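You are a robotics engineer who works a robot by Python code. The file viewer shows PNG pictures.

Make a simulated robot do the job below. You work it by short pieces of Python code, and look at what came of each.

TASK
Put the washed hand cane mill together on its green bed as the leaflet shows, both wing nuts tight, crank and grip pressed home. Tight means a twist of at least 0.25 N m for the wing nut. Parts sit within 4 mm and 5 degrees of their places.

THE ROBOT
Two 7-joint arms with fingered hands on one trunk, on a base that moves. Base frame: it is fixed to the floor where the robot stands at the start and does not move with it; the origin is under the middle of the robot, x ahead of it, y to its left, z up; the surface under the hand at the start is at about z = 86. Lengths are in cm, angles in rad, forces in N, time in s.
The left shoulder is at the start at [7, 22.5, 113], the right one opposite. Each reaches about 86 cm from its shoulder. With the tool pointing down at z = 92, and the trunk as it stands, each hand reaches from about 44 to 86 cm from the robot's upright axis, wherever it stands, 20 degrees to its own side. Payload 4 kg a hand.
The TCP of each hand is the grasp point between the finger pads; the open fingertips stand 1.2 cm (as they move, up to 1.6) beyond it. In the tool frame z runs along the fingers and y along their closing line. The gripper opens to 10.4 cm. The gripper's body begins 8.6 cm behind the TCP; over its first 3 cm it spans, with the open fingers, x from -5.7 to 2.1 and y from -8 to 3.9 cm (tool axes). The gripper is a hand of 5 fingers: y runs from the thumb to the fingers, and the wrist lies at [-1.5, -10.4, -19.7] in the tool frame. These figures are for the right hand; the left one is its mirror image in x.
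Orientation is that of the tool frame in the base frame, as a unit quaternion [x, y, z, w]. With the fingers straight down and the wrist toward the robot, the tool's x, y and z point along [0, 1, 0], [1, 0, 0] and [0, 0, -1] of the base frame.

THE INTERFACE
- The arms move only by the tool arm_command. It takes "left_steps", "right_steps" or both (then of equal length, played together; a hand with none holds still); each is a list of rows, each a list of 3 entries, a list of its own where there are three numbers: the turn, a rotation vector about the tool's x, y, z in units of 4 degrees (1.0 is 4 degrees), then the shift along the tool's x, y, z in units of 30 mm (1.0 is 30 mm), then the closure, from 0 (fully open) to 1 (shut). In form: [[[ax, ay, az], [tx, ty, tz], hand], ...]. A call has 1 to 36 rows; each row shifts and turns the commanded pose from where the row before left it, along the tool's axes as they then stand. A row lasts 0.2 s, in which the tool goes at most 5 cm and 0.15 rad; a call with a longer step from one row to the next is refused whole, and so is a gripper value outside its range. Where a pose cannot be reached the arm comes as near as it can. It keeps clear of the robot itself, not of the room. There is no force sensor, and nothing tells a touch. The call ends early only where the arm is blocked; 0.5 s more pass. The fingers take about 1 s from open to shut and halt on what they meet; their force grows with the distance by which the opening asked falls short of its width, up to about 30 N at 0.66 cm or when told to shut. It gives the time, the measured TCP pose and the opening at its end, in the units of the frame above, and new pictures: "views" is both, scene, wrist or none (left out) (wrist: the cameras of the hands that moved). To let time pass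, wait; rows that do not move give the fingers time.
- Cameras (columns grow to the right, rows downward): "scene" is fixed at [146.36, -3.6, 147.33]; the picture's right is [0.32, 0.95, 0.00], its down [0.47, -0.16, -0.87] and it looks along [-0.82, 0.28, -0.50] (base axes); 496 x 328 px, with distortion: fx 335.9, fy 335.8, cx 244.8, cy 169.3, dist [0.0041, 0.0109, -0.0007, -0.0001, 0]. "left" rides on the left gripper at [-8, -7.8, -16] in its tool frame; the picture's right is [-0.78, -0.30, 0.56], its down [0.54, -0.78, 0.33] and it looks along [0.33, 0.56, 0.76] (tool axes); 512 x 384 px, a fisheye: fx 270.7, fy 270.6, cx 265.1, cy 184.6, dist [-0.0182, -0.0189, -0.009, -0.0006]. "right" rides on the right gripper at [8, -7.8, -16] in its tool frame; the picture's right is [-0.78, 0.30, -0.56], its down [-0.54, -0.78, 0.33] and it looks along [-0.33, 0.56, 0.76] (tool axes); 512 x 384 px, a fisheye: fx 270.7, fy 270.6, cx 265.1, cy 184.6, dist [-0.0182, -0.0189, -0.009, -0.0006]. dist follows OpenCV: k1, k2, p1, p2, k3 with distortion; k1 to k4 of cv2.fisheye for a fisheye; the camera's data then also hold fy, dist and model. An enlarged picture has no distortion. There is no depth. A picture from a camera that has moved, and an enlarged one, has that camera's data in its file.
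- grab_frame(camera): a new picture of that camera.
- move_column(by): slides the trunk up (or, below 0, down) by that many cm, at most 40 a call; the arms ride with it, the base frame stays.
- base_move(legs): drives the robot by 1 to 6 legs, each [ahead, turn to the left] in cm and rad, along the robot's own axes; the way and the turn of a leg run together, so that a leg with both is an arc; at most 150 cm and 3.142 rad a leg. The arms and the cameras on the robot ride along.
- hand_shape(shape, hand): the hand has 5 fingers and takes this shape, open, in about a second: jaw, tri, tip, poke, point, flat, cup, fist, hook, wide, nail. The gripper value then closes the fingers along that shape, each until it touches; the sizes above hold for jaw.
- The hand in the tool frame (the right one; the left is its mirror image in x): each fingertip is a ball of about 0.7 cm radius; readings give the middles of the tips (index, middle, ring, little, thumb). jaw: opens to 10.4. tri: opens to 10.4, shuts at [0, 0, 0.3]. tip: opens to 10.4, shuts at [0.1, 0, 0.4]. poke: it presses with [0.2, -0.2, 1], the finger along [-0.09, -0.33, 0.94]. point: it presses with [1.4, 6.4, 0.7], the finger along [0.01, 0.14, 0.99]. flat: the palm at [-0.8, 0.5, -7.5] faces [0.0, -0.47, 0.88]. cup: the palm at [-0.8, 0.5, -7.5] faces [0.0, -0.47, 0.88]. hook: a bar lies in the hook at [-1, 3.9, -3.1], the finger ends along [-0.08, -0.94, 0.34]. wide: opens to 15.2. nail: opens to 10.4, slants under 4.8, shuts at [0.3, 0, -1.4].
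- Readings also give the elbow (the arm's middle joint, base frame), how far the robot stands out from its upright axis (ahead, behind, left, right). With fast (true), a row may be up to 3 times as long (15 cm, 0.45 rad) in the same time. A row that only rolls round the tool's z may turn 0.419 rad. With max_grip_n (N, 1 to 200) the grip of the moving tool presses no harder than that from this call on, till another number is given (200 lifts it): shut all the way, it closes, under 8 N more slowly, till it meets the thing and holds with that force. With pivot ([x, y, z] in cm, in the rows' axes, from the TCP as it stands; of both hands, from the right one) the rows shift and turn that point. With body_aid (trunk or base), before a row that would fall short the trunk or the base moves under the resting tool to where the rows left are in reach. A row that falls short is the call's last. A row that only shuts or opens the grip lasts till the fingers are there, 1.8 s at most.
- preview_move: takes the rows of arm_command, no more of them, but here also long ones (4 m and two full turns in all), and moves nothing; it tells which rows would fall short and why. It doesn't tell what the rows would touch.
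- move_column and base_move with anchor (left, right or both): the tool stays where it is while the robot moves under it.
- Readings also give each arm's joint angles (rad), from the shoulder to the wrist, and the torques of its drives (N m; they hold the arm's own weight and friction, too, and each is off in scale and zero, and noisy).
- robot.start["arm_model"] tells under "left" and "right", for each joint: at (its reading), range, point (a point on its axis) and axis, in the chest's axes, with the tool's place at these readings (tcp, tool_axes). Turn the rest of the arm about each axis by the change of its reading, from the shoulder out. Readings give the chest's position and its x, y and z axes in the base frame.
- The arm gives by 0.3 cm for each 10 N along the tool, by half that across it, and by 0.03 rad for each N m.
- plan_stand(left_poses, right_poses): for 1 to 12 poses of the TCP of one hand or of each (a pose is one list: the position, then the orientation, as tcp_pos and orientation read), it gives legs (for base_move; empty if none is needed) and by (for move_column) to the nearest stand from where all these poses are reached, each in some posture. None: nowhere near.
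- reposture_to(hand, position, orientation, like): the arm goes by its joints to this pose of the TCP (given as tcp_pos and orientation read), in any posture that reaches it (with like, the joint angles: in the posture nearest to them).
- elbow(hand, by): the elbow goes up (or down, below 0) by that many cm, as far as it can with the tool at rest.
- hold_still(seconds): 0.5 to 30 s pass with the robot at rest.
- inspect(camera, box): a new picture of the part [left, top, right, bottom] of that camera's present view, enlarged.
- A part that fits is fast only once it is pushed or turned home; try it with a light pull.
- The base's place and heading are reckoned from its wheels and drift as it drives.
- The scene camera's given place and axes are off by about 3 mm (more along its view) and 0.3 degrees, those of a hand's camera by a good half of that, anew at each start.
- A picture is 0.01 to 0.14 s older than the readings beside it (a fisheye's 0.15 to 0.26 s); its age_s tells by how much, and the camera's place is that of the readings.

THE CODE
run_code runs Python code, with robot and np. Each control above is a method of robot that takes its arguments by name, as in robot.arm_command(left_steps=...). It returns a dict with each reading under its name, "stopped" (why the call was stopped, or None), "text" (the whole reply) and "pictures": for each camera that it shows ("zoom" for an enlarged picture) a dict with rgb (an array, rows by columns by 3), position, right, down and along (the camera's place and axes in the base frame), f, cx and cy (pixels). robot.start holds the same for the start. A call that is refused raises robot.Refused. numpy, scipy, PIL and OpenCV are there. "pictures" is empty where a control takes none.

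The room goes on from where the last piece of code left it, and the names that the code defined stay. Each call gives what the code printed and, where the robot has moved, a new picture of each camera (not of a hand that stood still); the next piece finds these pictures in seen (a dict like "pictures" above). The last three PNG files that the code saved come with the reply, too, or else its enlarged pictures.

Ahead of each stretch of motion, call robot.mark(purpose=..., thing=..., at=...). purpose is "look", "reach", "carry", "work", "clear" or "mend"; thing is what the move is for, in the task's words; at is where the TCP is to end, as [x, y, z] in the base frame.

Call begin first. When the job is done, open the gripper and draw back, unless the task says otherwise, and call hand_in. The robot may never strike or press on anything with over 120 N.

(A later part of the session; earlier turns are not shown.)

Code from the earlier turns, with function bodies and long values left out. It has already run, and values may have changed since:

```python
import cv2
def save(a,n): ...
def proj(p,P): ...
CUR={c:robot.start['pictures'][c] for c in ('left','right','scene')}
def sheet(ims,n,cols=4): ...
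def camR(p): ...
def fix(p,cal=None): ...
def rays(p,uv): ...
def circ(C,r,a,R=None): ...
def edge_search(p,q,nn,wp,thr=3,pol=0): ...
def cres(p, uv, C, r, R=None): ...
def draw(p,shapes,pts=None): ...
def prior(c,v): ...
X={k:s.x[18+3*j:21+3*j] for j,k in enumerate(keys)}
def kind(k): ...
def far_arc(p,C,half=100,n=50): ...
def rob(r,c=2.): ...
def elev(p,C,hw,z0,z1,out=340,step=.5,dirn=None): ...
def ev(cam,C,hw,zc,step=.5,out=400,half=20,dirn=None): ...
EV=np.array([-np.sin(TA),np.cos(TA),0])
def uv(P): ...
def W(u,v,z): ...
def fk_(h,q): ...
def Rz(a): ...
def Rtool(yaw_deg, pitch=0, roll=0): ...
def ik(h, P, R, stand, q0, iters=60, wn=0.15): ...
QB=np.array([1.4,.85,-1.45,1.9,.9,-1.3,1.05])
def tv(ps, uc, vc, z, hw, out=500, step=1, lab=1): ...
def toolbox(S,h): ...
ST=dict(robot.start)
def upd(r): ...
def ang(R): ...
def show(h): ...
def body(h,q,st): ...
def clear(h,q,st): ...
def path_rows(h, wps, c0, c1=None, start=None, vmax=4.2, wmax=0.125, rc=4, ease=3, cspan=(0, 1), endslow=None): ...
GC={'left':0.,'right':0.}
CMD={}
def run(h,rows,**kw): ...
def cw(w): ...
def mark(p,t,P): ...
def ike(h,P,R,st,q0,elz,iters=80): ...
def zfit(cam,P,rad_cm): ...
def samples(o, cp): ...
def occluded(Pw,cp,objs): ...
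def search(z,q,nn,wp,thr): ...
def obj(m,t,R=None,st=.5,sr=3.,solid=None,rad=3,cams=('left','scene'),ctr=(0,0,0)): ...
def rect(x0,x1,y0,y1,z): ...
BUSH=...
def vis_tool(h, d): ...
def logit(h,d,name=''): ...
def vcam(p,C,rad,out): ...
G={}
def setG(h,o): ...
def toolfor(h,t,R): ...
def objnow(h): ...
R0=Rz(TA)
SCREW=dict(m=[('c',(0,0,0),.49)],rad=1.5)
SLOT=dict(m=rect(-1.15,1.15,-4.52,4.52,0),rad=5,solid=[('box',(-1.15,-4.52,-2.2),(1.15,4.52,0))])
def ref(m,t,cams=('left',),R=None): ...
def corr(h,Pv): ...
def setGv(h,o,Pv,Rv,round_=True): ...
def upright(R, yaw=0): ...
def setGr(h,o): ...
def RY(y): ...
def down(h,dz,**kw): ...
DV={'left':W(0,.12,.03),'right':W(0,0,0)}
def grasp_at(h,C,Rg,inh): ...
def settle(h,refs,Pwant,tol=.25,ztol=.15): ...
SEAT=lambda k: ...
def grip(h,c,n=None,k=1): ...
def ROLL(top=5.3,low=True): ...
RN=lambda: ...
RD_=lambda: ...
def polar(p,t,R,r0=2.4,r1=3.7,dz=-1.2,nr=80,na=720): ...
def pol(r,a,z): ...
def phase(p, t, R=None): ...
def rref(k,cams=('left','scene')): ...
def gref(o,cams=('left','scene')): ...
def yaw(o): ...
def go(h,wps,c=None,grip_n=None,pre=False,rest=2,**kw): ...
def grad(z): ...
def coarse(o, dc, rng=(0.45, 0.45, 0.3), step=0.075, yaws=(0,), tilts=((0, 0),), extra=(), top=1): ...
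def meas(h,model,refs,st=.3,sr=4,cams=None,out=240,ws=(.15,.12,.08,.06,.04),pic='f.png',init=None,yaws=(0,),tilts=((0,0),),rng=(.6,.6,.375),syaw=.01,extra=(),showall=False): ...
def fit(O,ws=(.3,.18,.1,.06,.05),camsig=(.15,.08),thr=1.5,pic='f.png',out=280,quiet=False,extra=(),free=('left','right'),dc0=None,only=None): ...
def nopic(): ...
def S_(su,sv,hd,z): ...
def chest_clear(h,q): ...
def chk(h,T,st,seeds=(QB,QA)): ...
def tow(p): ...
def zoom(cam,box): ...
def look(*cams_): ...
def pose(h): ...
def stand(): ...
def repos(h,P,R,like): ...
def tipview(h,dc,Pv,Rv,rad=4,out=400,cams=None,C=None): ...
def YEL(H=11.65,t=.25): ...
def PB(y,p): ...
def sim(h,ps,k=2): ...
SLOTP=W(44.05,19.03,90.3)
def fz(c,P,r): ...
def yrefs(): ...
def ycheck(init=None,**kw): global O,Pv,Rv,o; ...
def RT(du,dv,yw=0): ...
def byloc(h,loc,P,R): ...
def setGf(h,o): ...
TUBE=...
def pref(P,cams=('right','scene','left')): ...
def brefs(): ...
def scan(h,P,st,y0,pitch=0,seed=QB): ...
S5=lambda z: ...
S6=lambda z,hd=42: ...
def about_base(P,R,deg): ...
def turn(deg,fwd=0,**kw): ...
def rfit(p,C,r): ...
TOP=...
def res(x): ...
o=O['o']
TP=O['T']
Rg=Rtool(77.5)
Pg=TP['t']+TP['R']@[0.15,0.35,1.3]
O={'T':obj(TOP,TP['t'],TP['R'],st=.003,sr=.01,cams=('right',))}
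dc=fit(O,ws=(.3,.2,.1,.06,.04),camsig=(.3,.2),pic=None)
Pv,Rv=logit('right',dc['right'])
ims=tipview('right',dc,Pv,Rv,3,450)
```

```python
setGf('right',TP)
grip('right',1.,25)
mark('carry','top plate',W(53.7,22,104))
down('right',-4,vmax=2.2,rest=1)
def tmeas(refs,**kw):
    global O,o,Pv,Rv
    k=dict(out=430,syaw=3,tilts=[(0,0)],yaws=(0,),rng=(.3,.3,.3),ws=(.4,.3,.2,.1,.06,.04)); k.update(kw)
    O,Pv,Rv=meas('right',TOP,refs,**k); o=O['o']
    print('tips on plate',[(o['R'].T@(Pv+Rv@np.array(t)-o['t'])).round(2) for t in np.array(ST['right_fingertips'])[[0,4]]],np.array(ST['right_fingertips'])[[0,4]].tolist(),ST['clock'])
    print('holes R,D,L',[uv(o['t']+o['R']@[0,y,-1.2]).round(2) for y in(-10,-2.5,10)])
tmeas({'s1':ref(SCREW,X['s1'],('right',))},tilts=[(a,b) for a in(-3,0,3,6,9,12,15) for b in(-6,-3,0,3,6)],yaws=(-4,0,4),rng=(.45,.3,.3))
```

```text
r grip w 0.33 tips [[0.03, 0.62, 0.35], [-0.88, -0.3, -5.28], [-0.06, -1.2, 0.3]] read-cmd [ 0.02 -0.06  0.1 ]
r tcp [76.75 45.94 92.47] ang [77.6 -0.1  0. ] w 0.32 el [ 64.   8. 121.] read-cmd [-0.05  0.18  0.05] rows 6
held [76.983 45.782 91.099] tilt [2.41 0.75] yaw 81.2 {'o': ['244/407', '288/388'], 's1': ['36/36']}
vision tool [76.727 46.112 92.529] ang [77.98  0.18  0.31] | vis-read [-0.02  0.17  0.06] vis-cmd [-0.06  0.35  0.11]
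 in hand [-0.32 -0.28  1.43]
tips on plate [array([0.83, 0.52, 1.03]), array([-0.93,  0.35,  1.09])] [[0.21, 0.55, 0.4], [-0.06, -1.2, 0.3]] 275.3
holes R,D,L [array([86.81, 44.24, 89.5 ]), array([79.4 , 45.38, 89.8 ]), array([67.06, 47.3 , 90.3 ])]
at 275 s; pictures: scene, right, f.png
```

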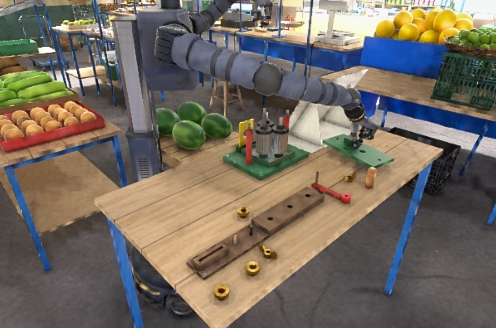

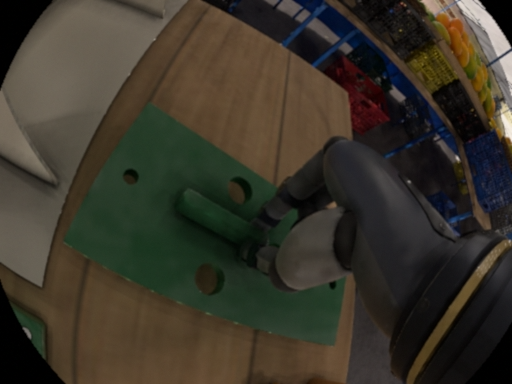

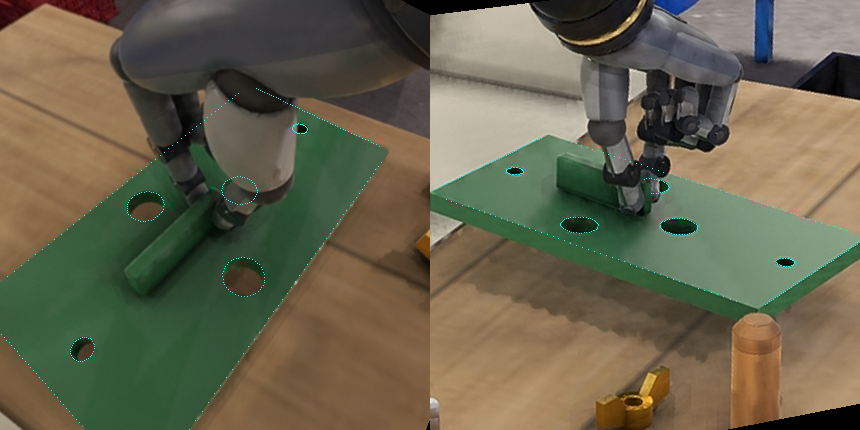

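```python
G['right']=(Rv.T@(o['t']-Pv),Rv.T@o['R']); D=W(0,.1,.15)
wp=[toolfor('right',W(76.5,42,101),RY(72)),toolfor('right',W(70,24.5,110.2),RT(0,2,25)),toolfor('right',W(62,21.5,110.3),RT(0,4,0)),toolfor('right',W(53.53,21.53,110.1)-D,RT(0,4.5,0))]
print(ang(wp[-1][1]))
go('right',wp,vmax=4.0,wmax=.13,rc=4,ease=4,rest=2)
YELM=YEL(11.6,.3)
def trefs(): return {'s4':ref(SCREW,X['s4'],('right',)),'y':ref(YELM,W(44.056,19.05,99.78),('right',),RY(-.4)),'tL':ref(TUBE,W(53.52,31.45,101.3),('right',))}
t,R=objnow('right')
tmeas(trefs(),init=(t+D,RT(0,-1,0)),tilts=[(a,b) for a in(-3,0,3) for b in(-9,-6,-3,0,3,6)],yaws=(-4,0,4,8),rng=(.45,.45,.45),extra=[dict(t=SLOTP,R=R0,solid=SLOT['solid'])])
```

```text
[-3.063  1.446 -6.879]
r tcp [ 53.87  22.05 111.46] ang [-2.9  1.3 -7. ] w 0.27 el [ 63.   2. 142.] read-cmd [0.08 0.15 0.12] rows 21
held [ 53.411  21.98  109.609] tilt [ 1.32 -4.22] yaw 0.8 {'o': ['179/401', '257/399'], 's4': ['36/36'], 'y': ['151/228'], 'tL': ['5/175']}
vision tool [ 53.768  22.154 111.716] ang [-2.63  1.39 -6.97] | vis-read [-0.1   0.1   0.26] vis-cmd [-0.02  0.25  0.38]
 in hand [ 0.06 -0.41  2.1 ]
tips on plate [array([0.89, 0.42, 1.7 ]), array([-0.87,  0.28,  1.75])] [[0.21, 0.55, 0.4], [-0.06, -1.2, 0.3]] 279.6
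holes R,D,L [array([ 53.51,  12.1 , 107.67]), array([ 53.41,  19.58, 108.23]), array([ 53.26,  32.04, 109.15])]
at 280 s; pictures: scene, right, f.png
```

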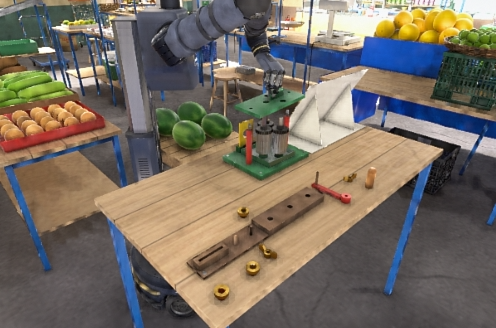

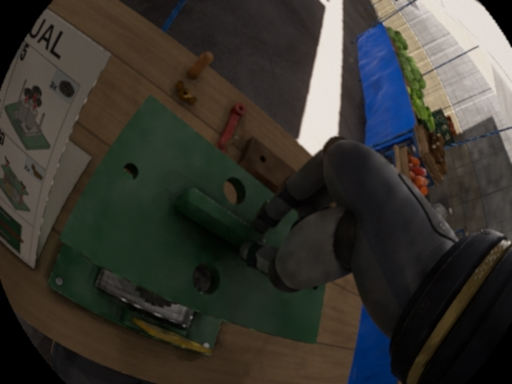

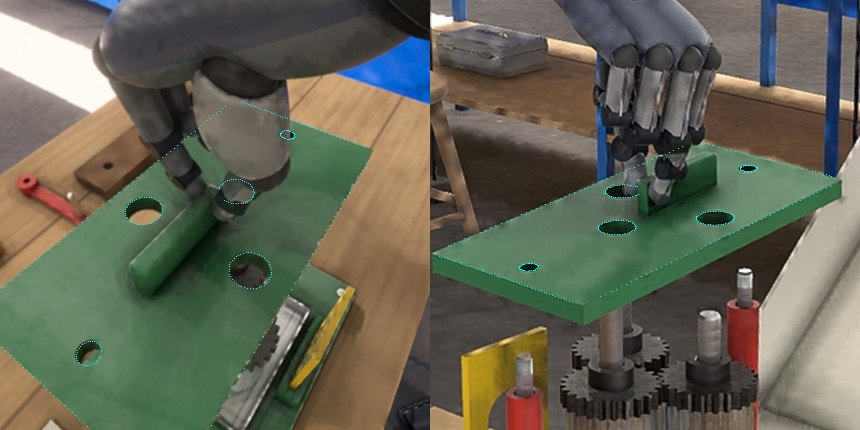

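```python
setGf('right',o); HR=(0,-10,-1.2); HL=(0,10,-1.2); Rt=RT(0,-4.2,0)
go('right',[byloc('right',HR,W(53.54,11.52,107.2),Rt),byloc('right',HR,W(53.54,11.5,104.25),Rt)],vmax=1.8,ease=2,rc=.3,rest=1,grip_n=40)
tmeas(trefs(),tilts=[(a,b) for a in(-2,0,2) for b in(-3,-1.5,0,1.5,3)],yaws=(-2,0,2),rng=(.3,.3,.6),extra=[dict(t=SLOTP,R=R0,solid=SLOT['solid'])])
```

```text
r tcp [ 53.79  21.34 108.01] ang [-3.8  2.4 -6.9] w 0.23 el [ 64.   3. 140.] read-cmd [-0.09  0.04  0.09] rows 5
held [ 53.555  21.323 106.138] tilt [ 0.89 -4.23] yaw 0.0 {'o': ['187/402', '269/397'], 's4': ['36/36'], 'y': ['163/228'], 'tL': ['3/175']}
vision tool [ 53.698  21.428 108.189] ang [-3.54  2.37 -6.83] | vis-read [-0.09  0.09  0.18] vis-cmd [-0.18  0.13  0.27]
 in hand [ 0.12 -0.24  2.04]
tips on plate [array([0.7 , 0.35, 1.65]), array([-1.07,  0.21,  1.67])] [[0.21, 0.55, 0.4], [-0.06, -1.2, 0.3]] 281.4
holes R,D,L [array([ 53.53,  11.44, 104.2 ]), array([ 53.54,  18.92, 104.76]), array([ 53.54,  31.38, 105.68])]
at 281 s; pictures: scene, right, f.png
```

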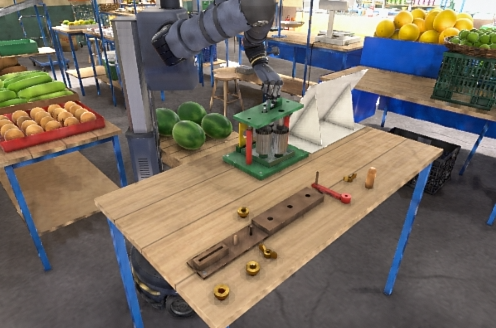

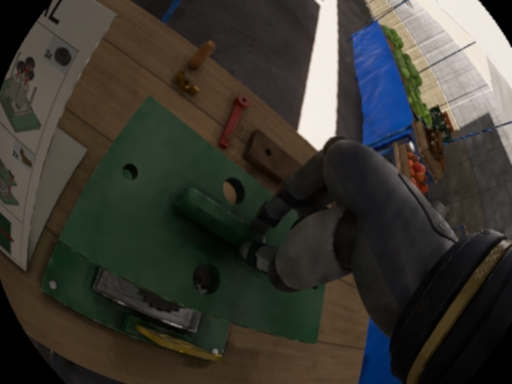

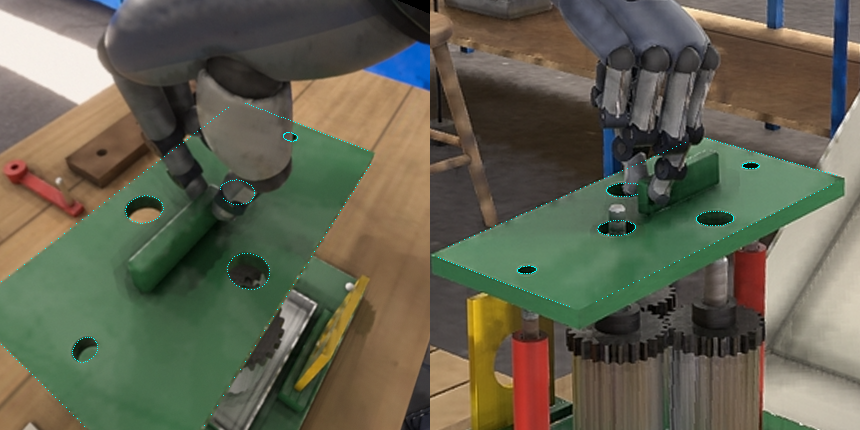

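```python
setGf('right',o); Rt=RT(0,-3,0)
go('right',[byloc('right',HR,W(53.54,11.53,103.95),Rt),byloc('right',HR,W(53.54,11.53,102.95),Rt)],vmax=.6,ease=2,rc=.1,rest=1)
tmeas(trefs(),tilts=[(a,b) for a in(-1,1) for b in(-3,-1.5,0,1.5,3)],yaws=(-1,1),rng=(.3,.3,.45),extra=[dict(t=SLOTP,R=R0,solid=SLOT['solid'])])
```

```text
r tcp [ 53.78  21.52 106.39] ang [-3.6  3.3 -8. ] w 0.23 el [ 63.   5. 140.] read-cmd [-0.05  0.05 -0.07] rows 5
held [ 53.53   21.191 104.646] tilt [ 0.12 -4.12] yaw 0.0 {'o': ['174/402', '221/396'], 's4': ['36/36'], 'y': ['153/228'], 'tL': ['0/175']}
vision tool [ 53.745  21.298 106.579] ang [-3.5   3.43 -7.2 ] | vis-read [-0.04 -0.22  0.19] vis-cmd [-0.09 -0.17  0.12]
 in hand [ 0.11 -0.34  1.91]
tips on plate [array([0.8 , 0.34, 1.53]), array([-0.97,  0.2 ,  1.55])] [[0.21, 0.55, 0.4], [-0.06, -1.2, 0.3]] 282.5
holes R,D,L [array([ 53.53,  11.3 , 102.73]), array([ 53.53,  18.78, 103.27]), array([ 53.52,  31.25, 104.17])]
at 283 s; pictures: scene, right, f.png
```

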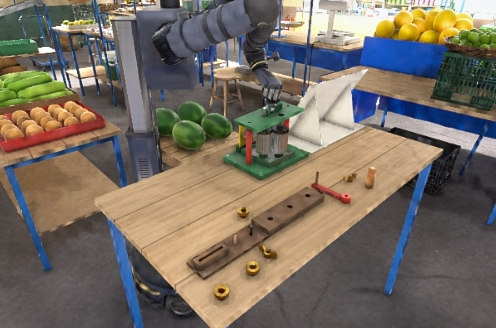

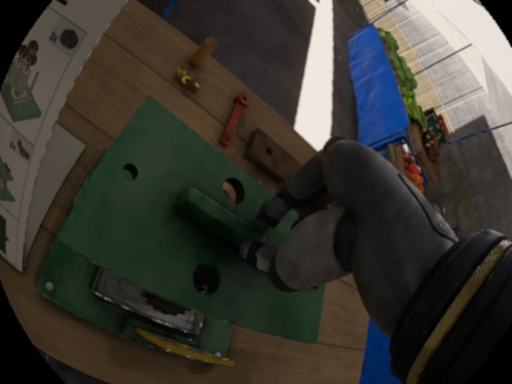

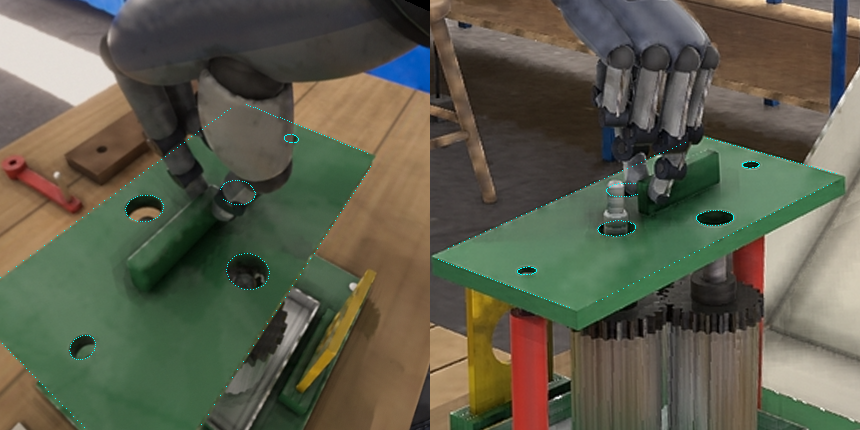

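```python
P,R=CMD['right']
go('right',[(P+W(0,.05,-1.15),R)],vmax=.6,ease=2,rest=1)
tmeas(trefs(),init=(o['t']+W(0,.1,-1.1),o['R']),tilts=[(a,b) for a in(-1,1) for b in(-1.5,0,1.5,3)],yaws=(-1,1),rng=(.3,.3,.6),extra=[dict(t=SLOTP,R=R0,solid=SLOT['solid'])])
```

```text
r tcp [ 53.77  21.5  105.43] ang [-3.6  3.3 -8. ] w 0.23 el [ 63.   6. 139.] read-cmd [-0.06 -0.02  0.12] rows 5
held [ 53.554  21.276 103.498] tilt [ 0.02 -4.06] yaw 0.0 {'o': ['178/402', '218/396'], 's4': ['36/36'], 'y': ['162/228'], 'tL': ['1/175']}
vision tool [ 53.797  21.313 105.646] ang [-3.27  3.41 -7.15] | vis-read [ 0.02 -0.19  0.22] vis-cmd [-0.04 -0.21  0.34]
 in hand [ 0.21 -0.38  2.12]
tips on plate [array([0.83, 0.29, 1.75]), array([-0.94,  0.14,  1.77])] [[0.21, 0.55, 0.4], [-0.06, -1.2, 0.3]] 283.6
holes R,D,L [array([ 53.56,  11.39, 101.59]), array([ 53.55,  18.87, 102.12]), array([ 53.55,  31.34, 103.01])]
at 284 s; pictures: scene, right, f.png
```

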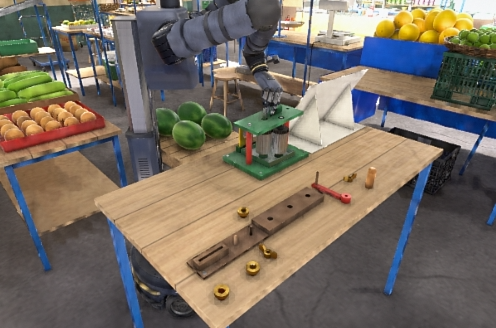

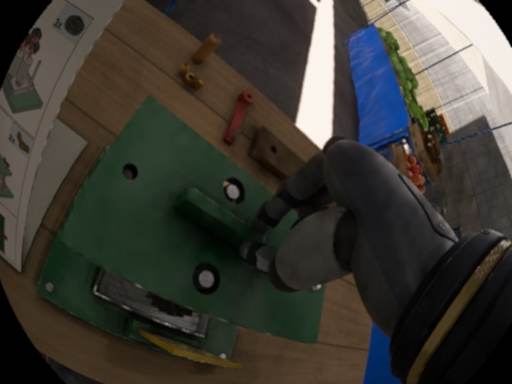

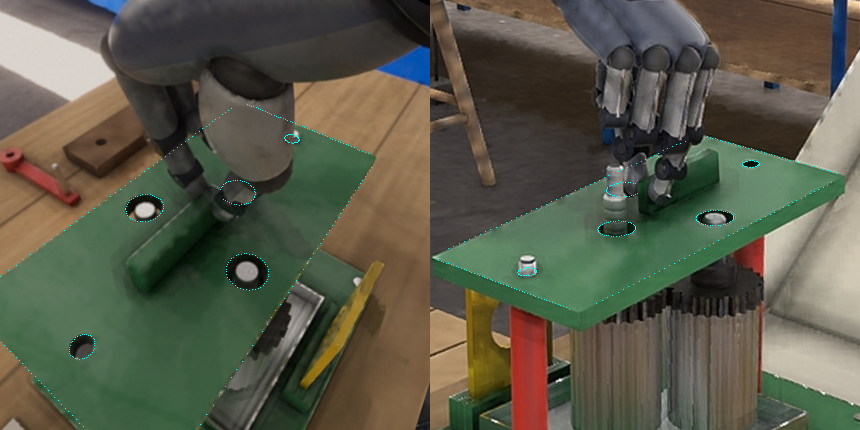

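```python
show('right'); show('left'); print(stand())
```

```text
right tcp [ 53.774  21.503 105.43 ] ang [-3.64  3.32 -8.  ] w 0.23 q [ 2.    0.59 -2.18  2.33  1.35 -1.75  2.6 ] el [ 63.   6. 139.] chest 128.44 t 283.6
left tcp [ 11.194  58.359 128.02 ] ang [-7.9   0.21 -0.15] w 3.82 q [ 1.39  1.33 -0.71  1.83  2.03 -1.65 -0.39] el [-21.  50. 128.] chest 128.44 t 283.6
(np.float64(9.004756424875191), np.float64(8.961984721758045), np.float64(1.3330435397083273), np.float64(128.34))
at 284 s; pictures: none, as the robot has not moved
```

```python
import inspect as _i
tmeas(trefs())
look('scene','left','right')
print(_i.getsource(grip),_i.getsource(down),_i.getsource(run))
save(ev('scene',W(53.5,21.5,102),14,100,step=1,out=900,half=45),'a.png')
save(CUR['right']['rgb'],'b.png')
```

```text
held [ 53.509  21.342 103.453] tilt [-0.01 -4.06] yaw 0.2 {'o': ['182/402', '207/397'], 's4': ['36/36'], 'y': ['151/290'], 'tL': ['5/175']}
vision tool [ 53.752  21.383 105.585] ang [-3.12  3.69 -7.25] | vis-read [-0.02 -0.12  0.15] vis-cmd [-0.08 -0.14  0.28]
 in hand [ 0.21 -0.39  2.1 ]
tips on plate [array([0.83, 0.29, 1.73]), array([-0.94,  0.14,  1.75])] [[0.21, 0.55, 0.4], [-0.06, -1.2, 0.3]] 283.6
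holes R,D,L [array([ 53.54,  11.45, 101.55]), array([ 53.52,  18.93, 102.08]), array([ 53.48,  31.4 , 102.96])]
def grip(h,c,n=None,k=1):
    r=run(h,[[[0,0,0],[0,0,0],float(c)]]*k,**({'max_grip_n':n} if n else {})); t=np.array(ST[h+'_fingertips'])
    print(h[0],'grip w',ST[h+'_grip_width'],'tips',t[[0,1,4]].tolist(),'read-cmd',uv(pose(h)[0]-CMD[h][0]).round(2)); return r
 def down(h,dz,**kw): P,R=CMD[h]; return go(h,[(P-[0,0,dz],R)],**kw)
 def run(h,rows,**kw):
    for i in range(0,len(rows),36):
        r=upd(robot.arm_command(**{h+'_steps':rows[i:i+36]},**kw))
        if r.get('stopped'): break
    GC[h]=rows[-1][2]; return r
at 284 s; pictures: f.png, a.png, b.png
```

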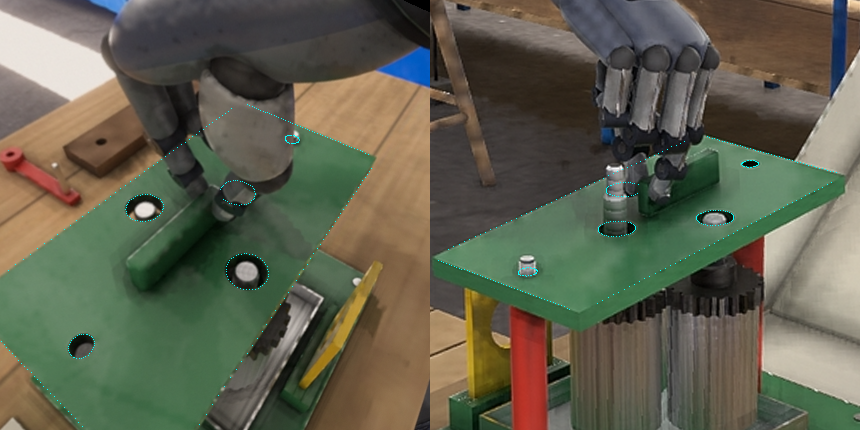

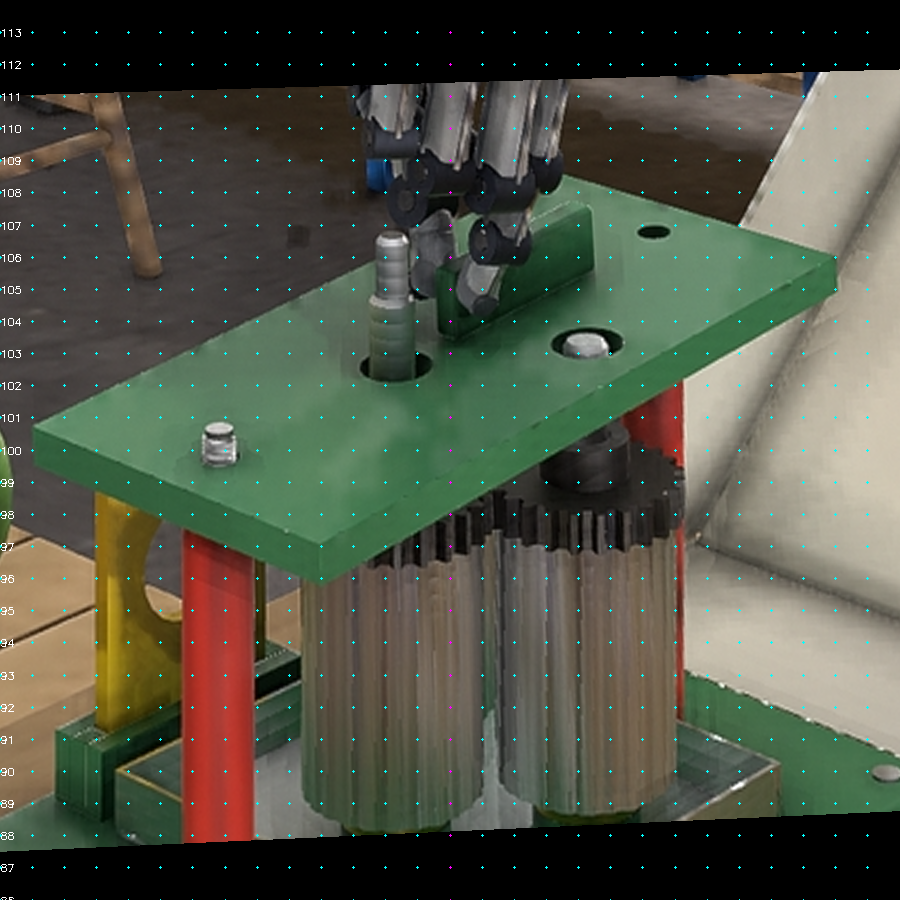

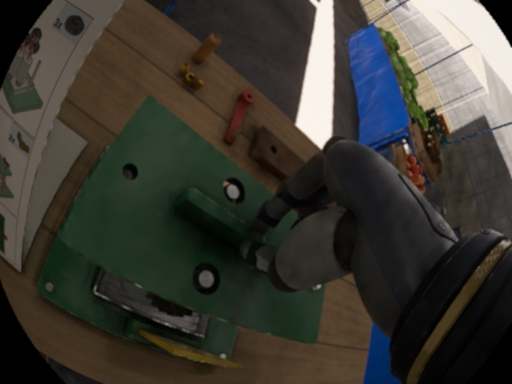

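```python
P,R=CMD['right']; T=P+0.03*EV-[0,0,1.15]
mark('carry','top plate',T)
go('right',[(T,R)],vmax=.35)
tmeas(trefs(),init=(W(53.53,21.53,102.5),RY(0)),tilts=[(0,0),(0,-2)])
```

```text
r tcp [ 53.74  21.67 104.31] ang [-3.6  3.3 -8. ] w 0.23 el [ 63.   6. 139.] read-cmd [-0.1   0.12  0.15] rows 8
held [ 53.572  21.486 102.451] tilt [0.01 0.04] yaw 0.1 {'o': ['146/404', '183/399'], 's4': ['36/36'], 'y': ['176/290'], 'tL': ['0/175']}
vision tool [ 53.799  21.761 104.353] ang [-3.37  3.31 -8.02] | vis-read [0.06 0.09 0.04] vis-cmd [-0.04  0.21  0.2 ]
 in hand [-0.03 -0.34  1.91]
tips on plate [array([0.81, 0.39, 1.51]), array([-0.95,  0.25,  1.53])] [[0.21, 0.55, 0.4], [-0.06, -1.2, 0.3]] 285.3
holes R,D,L [array([ 53.6 ,  11.48, 101.26]), array([ 53.58,  18.98, 101.25]), array([ 53.55,  31.48, 101.25])]
at 285 s; pictures: scene, right, f.png
```

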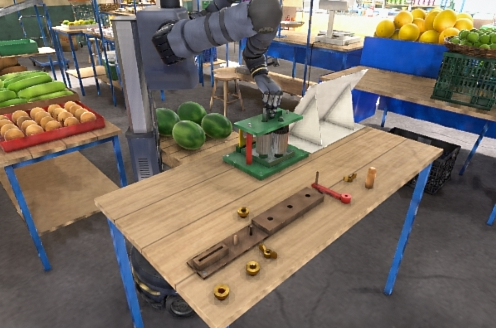

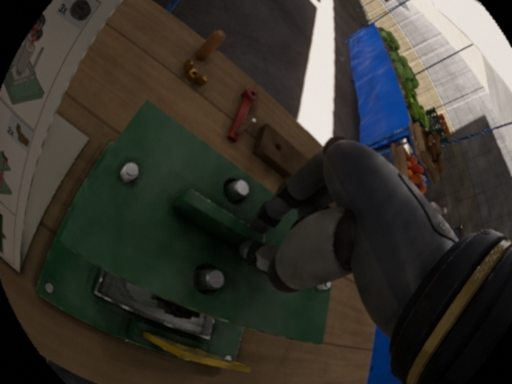

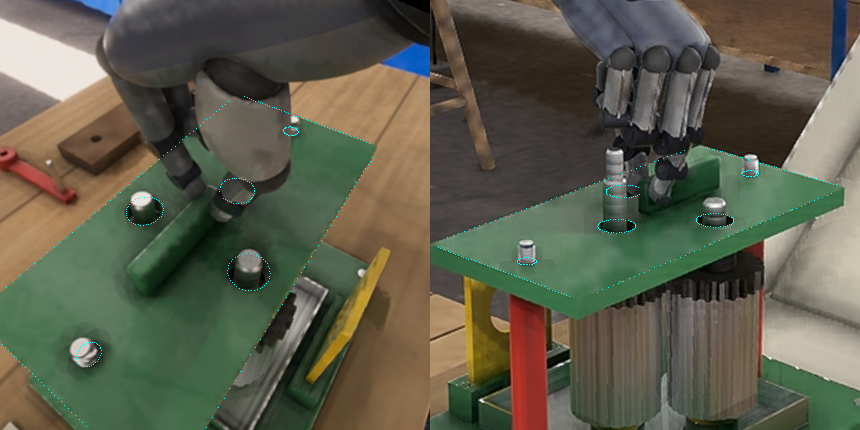

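```python
print(G, DV, GC)
for hd in (22,32,42,52):
    st=S_(11.86,4.37,hd,128.4); print('heading',hd)
    chk('right',[('b2',(73.48,-9.75,88.2),20),('b5',(91.07,-23.03,88.2),10),('b6',(91.42,-32.84,88.2),10),('F',(57.2,23.7,103.4),85),('N',(49.85,23.65,103.4),80),('D',(53.45,18.93,103.4),10),('Dup',(53.45,18.93,110),10),('n2',(89.6,-16.3,87.3),90),('n1',(83.7,30.9,87.3),10)],st,(QB,))
```

```text
{'left': (array([ 0.044, -0.254,  0.257]), array([[ 0.408,  0.913,  0.011],
       [ 0.913, -0.408,  0.022],
       [ 0.024,  0.001, -1.   ]])), 'right': (array([ 0.207, -0.42 ,  1.748]), array([[ 0.076,  0.979, -0.189],
       [ 0.995, -0.062,  0.074],
       [ 0.061, -0.194, -0.979]]))} {'left': array([ 0.  ,  0.  , -0.03]), 'right': array([-0.123,  0.076,  0.18 ])} {'left': 0.625, 'right': 1.0}
heading 22
b2 20  | e0.0 mg0.70(j4) postR 16 ch28 el[ 48 -38 120]
b5 10  | e0.0 mg0.87(j4) postR 36 ch30 el[ 52 -32 118]
b6 10  | e0.0 mg0.55(j4) postR 36 ch29 el[ 52 -32 117]
F 85  | e0.0 mg0.65(j4) D 3 ch23 el[ 59 -18 121]
N 80  | e0.0 mg0.43(j4) D 2 ch16 el[ 59 -16 120]
D 10  | e0.0 mg0.36(j6) D 2 ch15 el[ 60 -10 130]
Dup 10  | e0.0 mg0.36(j4) D 8 ch15 el[ 58 -10 138]
n2 90  | e7.3 mg0.40(j4) postR 31 ch27 el[ 56 -24 117]
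n1 10  | e4.6 mg0.29(j2) D 5 ch19 el[ 53   3 117]
heading 32
b2 20  | e0.0 mg0.60(j4) postR 16 ch29 el[ 50 -37 125]
b5 10  | e0.0 mg1.02(j4) postR 34 ch32 el[ 54 -33 121]
b6 10  | e0.0 mg0.72(j4) postR 34 ch32 el[ 53 -33 120]
F 85  | e0.0 mg0.49(j4) D 3 ch22 el[ 61 -18 121]
N 80  | e0.0 mg0.28(j4) D 2 ch15 el[ 62 -15 121]
D 10  | e0.0 mg0.23(j4) D 2 ch14 el[ 63  -8 130]
Dup 10  | e0.0 mg0.22(j4) D 8 ch14 el[ 61  -8 138]
n2 90  | e5.6 mg0.40(j4) postR 29 ch29 el[ 58 -23 117]
n1 10  | e0.0 mg0.53(j2) grip 5 ch20 el[ 57   3 115]
heading 42
b2 20  | e0.0 mg0.54(j4) postR 16 ch29 el[ 53 -33 130]
b5 10  | e0.0 mg1.04(j2) postR 31 ch34 el[ 56 -30 126]
b6 10  | e0.0 mg0.28(j5) postR 31 ch34 el[ 56 -31 124]
F 85  | e0.0 mg0.34(j4) D 3 ch20 el[ 63 -17 123]
N 80  | e0.0 mg0.14(j4) D 2 ch14 el[ 64 -14 122]
D 10  | e0.0 mg0.10(j4) D 2 ch13 el[ 65  -6 130]
Dup 10  | e0.0 mg0.08(j4) D 8 ch13 el[ 64  -6 137]
n2 90  | e3.7 mg0.00(j4) postR 24 ch30 el[ 63 -16 119]
n1 10  | e0.0 mg0.88(j2) grip 5 ch24 el[ 61   0 115]
heading 52
b2 20  | e0.0 mg0.52(j4) postR 16 ch30 el[ 55 -29 134]
b5 10  | e0.0 mg0.85(j2) postR 28 ch34 el[ 61 -23 131]
b6 10  | e0.0 mg0.73(j4) postR 28 ch34 el[ 60 -24 127]
F 85  | e0.0 mg0.21(j4) D 3 ch17 el[ 64 -17 125]
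N 80  | e0.0 mg0.00(j4) D 2 ch12 el[ 65 -14 124]
D 10  | e2.5 mg0.00(j4) D 1 ch11 el[ 67  -4 128]
Dup 10  | e3.7 mg0.00(j4) D 8 ch12 el[ 66  -5 135]
n2 90  | e4.9 mg0.41(j4) postR 24 ch32 el[ 61 -19 117]
n1 10  | e0.0 mg0.90(j6) grip 5 ch27 el[ 64  -1 116]
at 285 s; pictures: none, as the robot has not moved
```

```python
P,R=CMD['right']; T=P+[0,0,7.5]
mark('clear','top plate',T)
grip('right',cw(2.6),k=1)
go('right',[(P+[0,0,2.5]+.15*EV,R),(T,Rtool(5,0,0))],rest=0)
b2=X['b2']; print(uv(b2))
mark('reach','upper bush',b2+[0,0,4])
turn(-30)
upd(robot.hand_shape(shape='tri',hand='right')); GC['right']=0
show('right'); show('left')
look('scene','left','right')
save(ev('scene',W(53.5,21.5,102),14,100,step=1,out=900,half=45),'a.png')
save(zfit('left',W(53.5,21.5,102),14)['rgb'],'b.png')
```

```text
r grip w 2.71 tips [[-0.02, 2.03, 0.38], [-0.78, -0.41, -4.77], [0.03, -2.09, 0.38]] read-cmd [ 0.06 -0.    0.13]
r tcp [ 53.79  21.63 111.7 ] ang [4.7 0.  0.2] w 2.71 el [ 64.  -3. 141.] read-cmd [-0.05  0.08  0.04] rows 6
[73.476 -9.75  88.217]
stand [ 11.864   4.383 127.98 ] 22.2 tcp [ 56.923  -1.517 111.74 ] [-25.    0.1  -0.1] read-cmd [ 0.07 -0.02  0.08] None
right tcp [ 56.845  -1.471 111.73 ] ang [-24.97   0.25  -0.03] w 9.96 q [ 2.19  0.8  -2.08  2.45  1.36 -1.7   2.38] el [ 54. -27. 141.] chest 128.08 t 292.4
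left tcp [ 37.73   51.612 128.07 ] ang [-37.39   0.17  -0.19] w 3.82 q [ 1.4   1.32 -0.71  1.82  2.02 -1.66 -0.39] el [  7.  61. 128.] chest 128.08 t 292.4
at 292 s; pictures: scene, right, left, a.png, b.png
```

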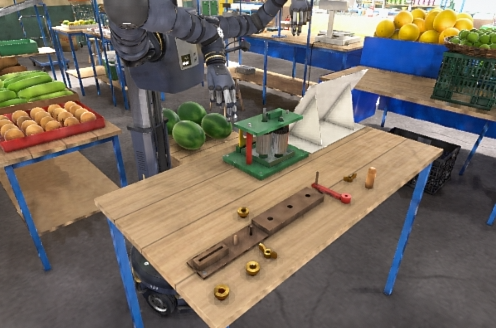

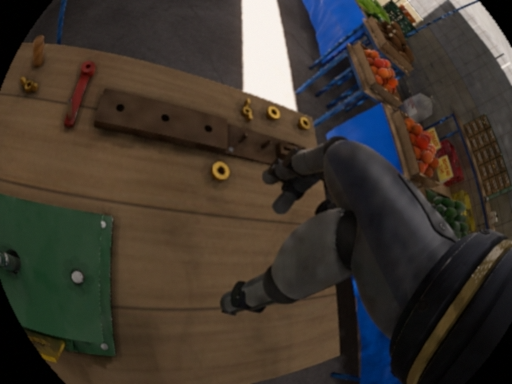

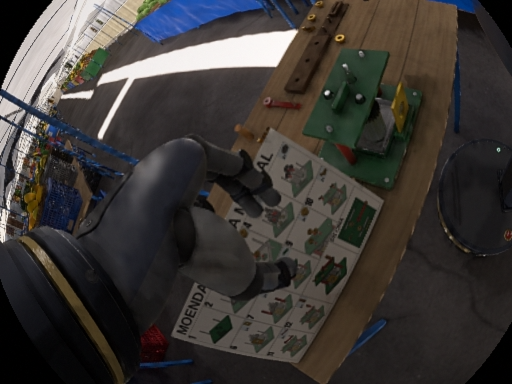

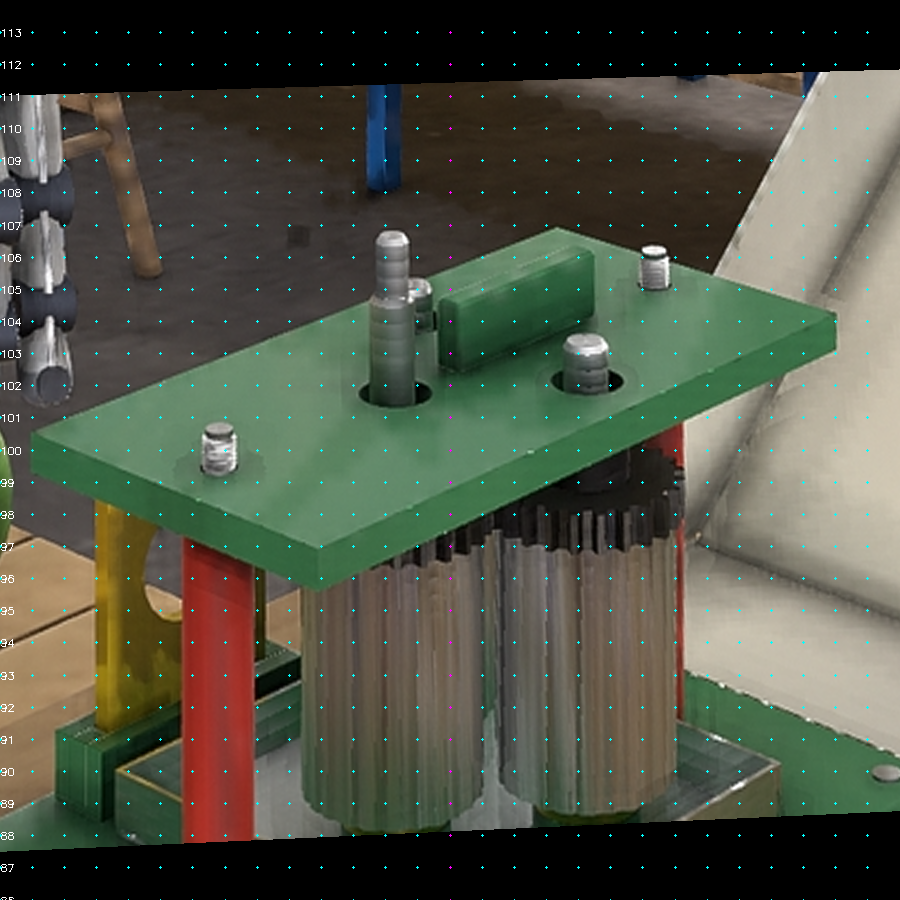

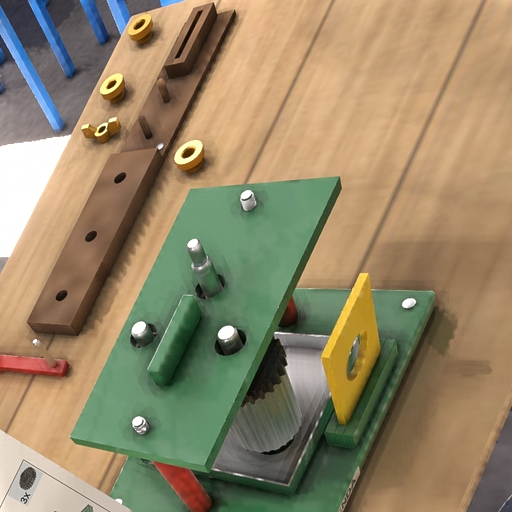

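```python
SH=dict(m=[('c',(0,0,0),.55),('s',(0,0),.7,-1.1,-.2)],solid=[((0,0),.7,-1.25,0)],rad=1.8,ctr=(0,0,-.6))
SHD=dict(m=[('c',(0,0,0),.37),('s',(0,0),.5,-1.9,-.2),('s',(0,0),.7,-4.6,-2.3)],solid=[((0,0),.5,-2,0),((0,0),.7,-4.8,-2)],rad=3.2,ctr=(0,0,-2.4))
PT=dict(m=[('c',(0,0,0),.38),('s',(0,0),.5,-1.0,-.2)],solid=[((0,0),.5,-1.1,0)],rad=1.5,ctr=(0,0,-.5))
c3=('left','scene','right'); c2=('left','scene')
O={'top':obj(TOP,W(53.53,21.5,102.47),RY(0),st=.2,sr=.5,cams=c3),
 'D':obj(SHD,W(53.45,18.93,107.25),st=.2,sr=.3,cams=c2),'N':obj(SH,W(49.85,23.65,103.7),st=.2,sr=.3,cams=c2),'F':obj(SH,W(57.17,23.73,103.7),st=.2,sr=.3,cams=c2),
 'R':obj(PT,W(53.54,11.52,103.6),st=.1,sr=.1,cams=c3),'L':obj(PT,W(53.53,31.51,103.6),st=.1,sr=.1,cams=c2),
 's3':ref(SCREW,X['s3'],('left',)),'s4':ref(SCREW,X['s4'],('left',)),'s2':ref(SCREW,X['s2'],('right',)),
 'b2':ref(BUSH,X['b2'],('left','right')),'b5':ref(BUSH,X['b5'],('left','right')),'b6':ref(BUSH,X['b6'],('right',))}
dc=fit(O,ws=(.4,.3,.2,.1,.06,.04),camsig=(.3,.2),out=240,only=['top','D','N','F','R','L','b2'])
logit('right',dc['right']); logit('left',dc['left'])
top=O['top']; print([uv(top['t']+top['R']@np.array(l)).round(2) for l in[(0,-2.5,0),(-3.72,2.17,0),(3.72,2.17,0),(0,-10,0),(0,10,0)]])
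```

```text
top [ 53.609  21.45  102.536] tilt [-0.11 -0.02] yaw 0.12 {'left': '177/356', 'scene': '200/317', 'right': '59/355'}
D [ 53.469  18.957 107.307] tilt [-0.02 -0.08] yaw -0.0 {'left': '117/130', 'scene': '105/130'}
N [ 49.913  23.618 103.709] tilt [-0.11  0.05] yaw 0.0 {'left': '54/56', 'scene': '20/30'}
F [ 57.2    23.726 103.712] tilt [-0.01 -0.  ] yaw -0.0 {'left': '51/56', 'scene': '45/56'}
R [ 53.553  11.527 103.614] tilt [ 0. -0.] yaw -0.0 {'left': '44/54', 'scene': '49/54', 'right': '51/54'}
L [ 53.558  31.512 103.607] tilt [ 0.02 -0.  ] yaw 0.0 {'left': '46/54', 'scene': '49/54'}
s3 {'left': '36/36'} s4 {'left': '36/36'} s2 {'right': '20/36'} b2 {'left': '132/146', 'right': '133/145'} b5 {'left': '133/145', 'right': '136/145'} b6 {'right': '135/146'}  cam left [-0.04 -0.12 -0.01] [-0.13 -0.07 -0.17]
 cam right [-0.1   0.   -0.09] [ 0.12 -0.02  0.06]
vision tool [ 56.84   -1.605 111.757] ang [-24.96   0.12  -0.06] | vis-read [-0.   -0.13  0.03] vis-cmd [-0.01 -0.11  0.1 ]
vision tool [ 37.757  51.648 128.315] ang [-37.32   0.26  -0.14] | vis-read [0.03 0.04 0.25] vis-cmd [-0.16 -0.04  0.34]
[array([ 53.61,  18.95, 102.54]), array([ 49.88,  23.61, 102.53]), array([ 57.32,  23.63, 102.54]), array([ 53.63,  11.45, 102.53]), array([ 53.59,  31.45, 102.54])]
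at 292 s; pictures: f.png
```

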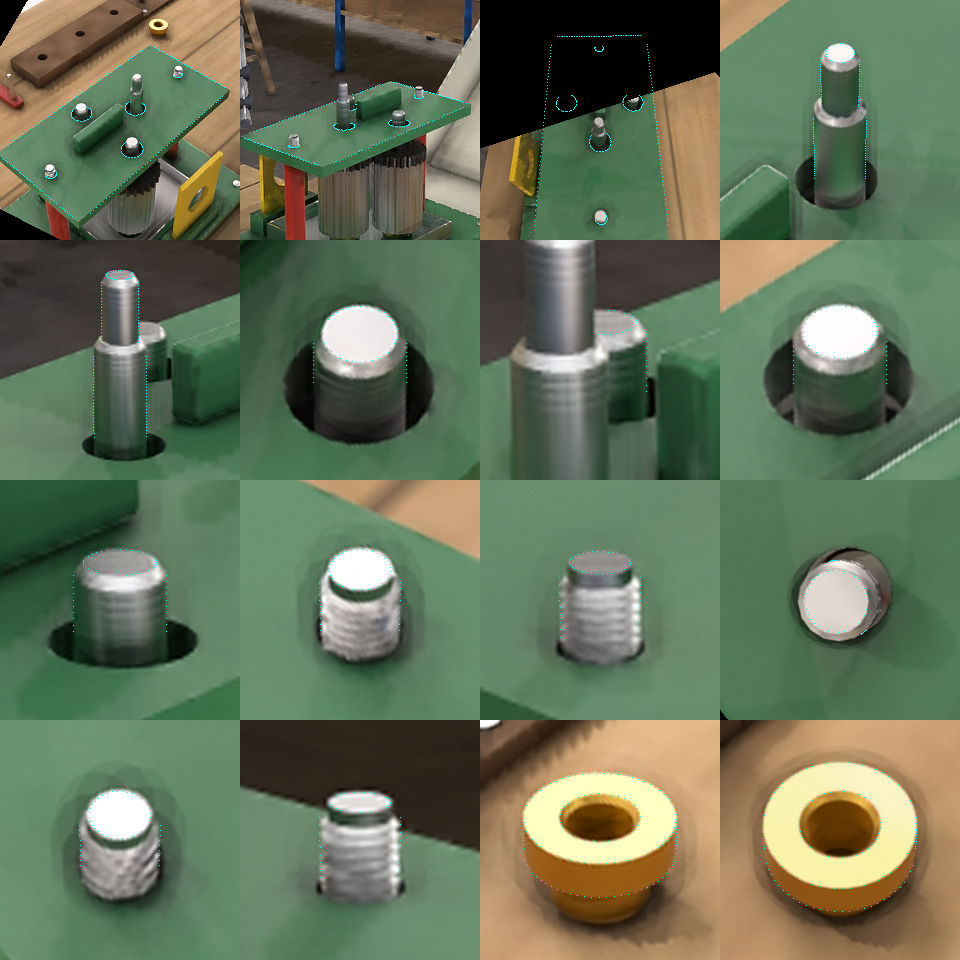

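```python
TP=dict(t=W(53.58,21.48,102.5),R=RY(.1))
SP={'D':W(53.47,18.95,107.28),'N':W(49.9,23.63,103.71),'F':W(57.2,23.73,103.71),'R':W(53.55,11.52,103.61),'L':W(53.55,31.51,103.61)}
DV['right']=W(-.03,-.05,.1)-W(0,0,0)
Rg=Rtool(80); T=grasp_at('right',X['b2'],Rg,(0,-.1,0))
wps=[(T+[0,0,6],Rg),(T,Rg)]
ps=go('right',wps,c=cw(5.2),pre=True,cspan=(0,.6)); sim('right',ps)
mark('reach','upper bush',T)
go('right',wps,c=cw(5.2),cspan=(0,.6),endslow=.6)
O,Pv,Rv=meas('right',BUSH,{},init=(X['b2'],RY(0)),st=.01,sr=.5,cams=('right','scene'),out=400)
print(ST['right_fingertips'])
```

```text
21 every row is in reach
min margin (np.float64(0.03), np.int64(4), array([ 59.,  -2., 110.])) min clearance ('postR', np.float64(16.9), array([ 60.,  -3., 109.])) end q [ 1.36  1.15 -1.92  1.43  2.28 -0.63 -1.22] el [ 52. -35. 124.]
r tcp [73.68 -9.63 88.19] ang [79.7  0.1 -0. ] w 5.09 el [ 52. -36. 124.] read-cmd [ 0.16 -0.03  0.07] rows 22
held [73.341 -9.68  88.073] tilt [-0.1   0.04] yaw 0.0 {'o': ['139/145', '136/145']}
vision tool [73.732 -9.59  88.166] ang [79.7   0.11 -0.09] | vis-read [ 0.05  0.04 -0.02] vis-cmd [0.21 0.01 0.05]
 in hand [ 0.37 -0.16  0.09]
[[0.94, 3.3, 0.4], [-0.93, 3.33, 0.38], [-2.47, -0.77, -5.55], [-3.64, -0.88, -6.28], [-0.01, -3.31, 0.34]]
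at 297 s; pictures: scene, right, f.png
```

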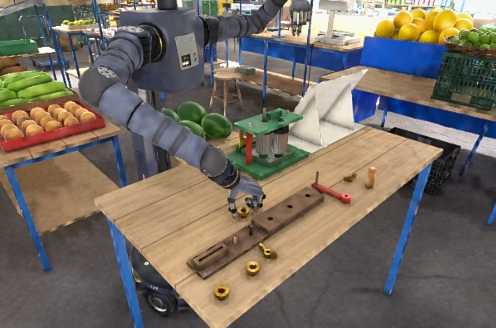

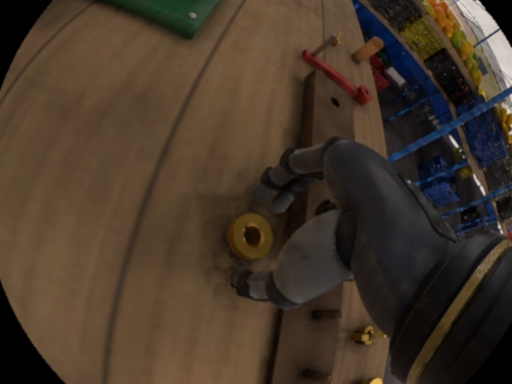

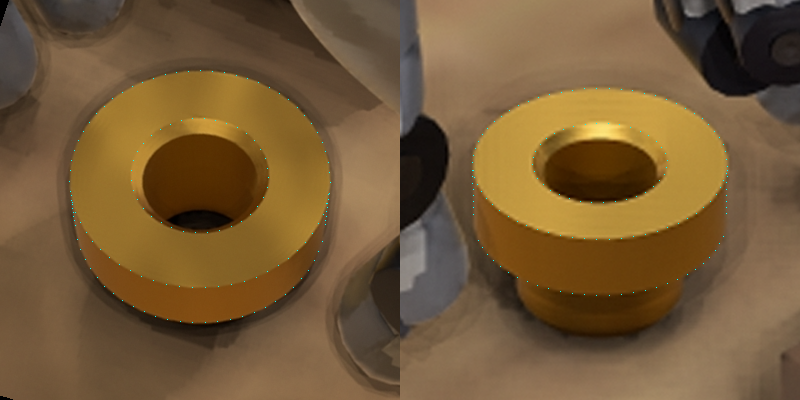

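```python
P,R=CMD['right']; T=P+R@np.array([.38,-.04,.03])
go('right',[(T,R)],c=cw(4.2),rest=0)
grip('right',1,12,k=2)
G['right']=(np.array([0,-.1,0])+CMD['right'][1].T@DV['right']*0,CMD['right'][1].T@RY(0))
Rp=Rtool(85); Tp=grasp_at('right',SP['F']+[0,0,2.1+.7],Rp,(0,-.1,0))
P,R=CMD['right']
wps=[(P+[0,0,8],R),(W(63,10,109),Rp),(Tp+[0,0,2.5],Rp),(Tp,Rp)]
ps=go('right',wps,pre=True); sim('right',ps)
mark('carry','upper bush',Tp)
go('right',wps,endslow=.6)
def trefs2(skip=()):
    d={'R':ref(PT,SP['R'],('left',)),'L':ref(PT,SP['L'],('left','right')),'N':ref(SH,SP['N'],('left','right')),'D':ref(SHD,SP['D'],('left',)),'F':ref(SH,SP['F'],('right',)),'s4':ref(SCREW,X['s4'],('left',))}
    return {k:v for k,v in d.items() if k not in skip}
O,Pv,Rv=meas('right',BUSH,trefs2(),cams=('right','scene','left'),showall=True)
```

```text
r tcp [73.2  -9.66 88.16] ang [79.6  0.1 -0. ] w 4.17 el [ 51. -36. 124.] read-cmd [ 0.06 -0.09  0.07] rows 1
r grip w 2.64 tips [[0.85, 1.98, 0.49], [-0.9, 2.08, 0.44], [0.05, -2.14, 0.36]] read-cmd [ 0.05 -0.08  0.05]
17 every row is in reach
min margin (np.float64(0.56), np.int64(4), array([ 62.,  12., 109.])) min clearance ('D', np.float64(5.4), array([ 57.,  24., 106.])) end q [ 1.72  0.55 -1.81  1.87  1.47 -0.75  0.3 ] el [ 59. -17. 132.]
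r tcp [ 57.32  23.99 106.52] ang [84.6  0.1 -0. ] w 2.55 el [ 59. -16. 136.] read-cmd [0.08 0.11 0.11] rows 18
held [ 57.735  23.959 106.673] tilt [-2.25  0.03] yaw 5.0 {'o': ['102/146', '90/145', '85/146'], 'R': ['47/54'], 'L': ['46/54', '52/54'], 'N': ['53/56', '52/56'], 'D': ['118/130'], 'F': ['36/43'], 's4': ['36/36']}
vision tool [ 57.515  23.738 106.622] ang [84.6  0.4 -0.1] | vis-read [ 0.19 -0.25  0.1 ] vis-cmd [ 0.28 -0.14  0.21]
 in hand [-0.2   0.24 -0.05]
at 303 s; pictures: scene, right, f.png
```

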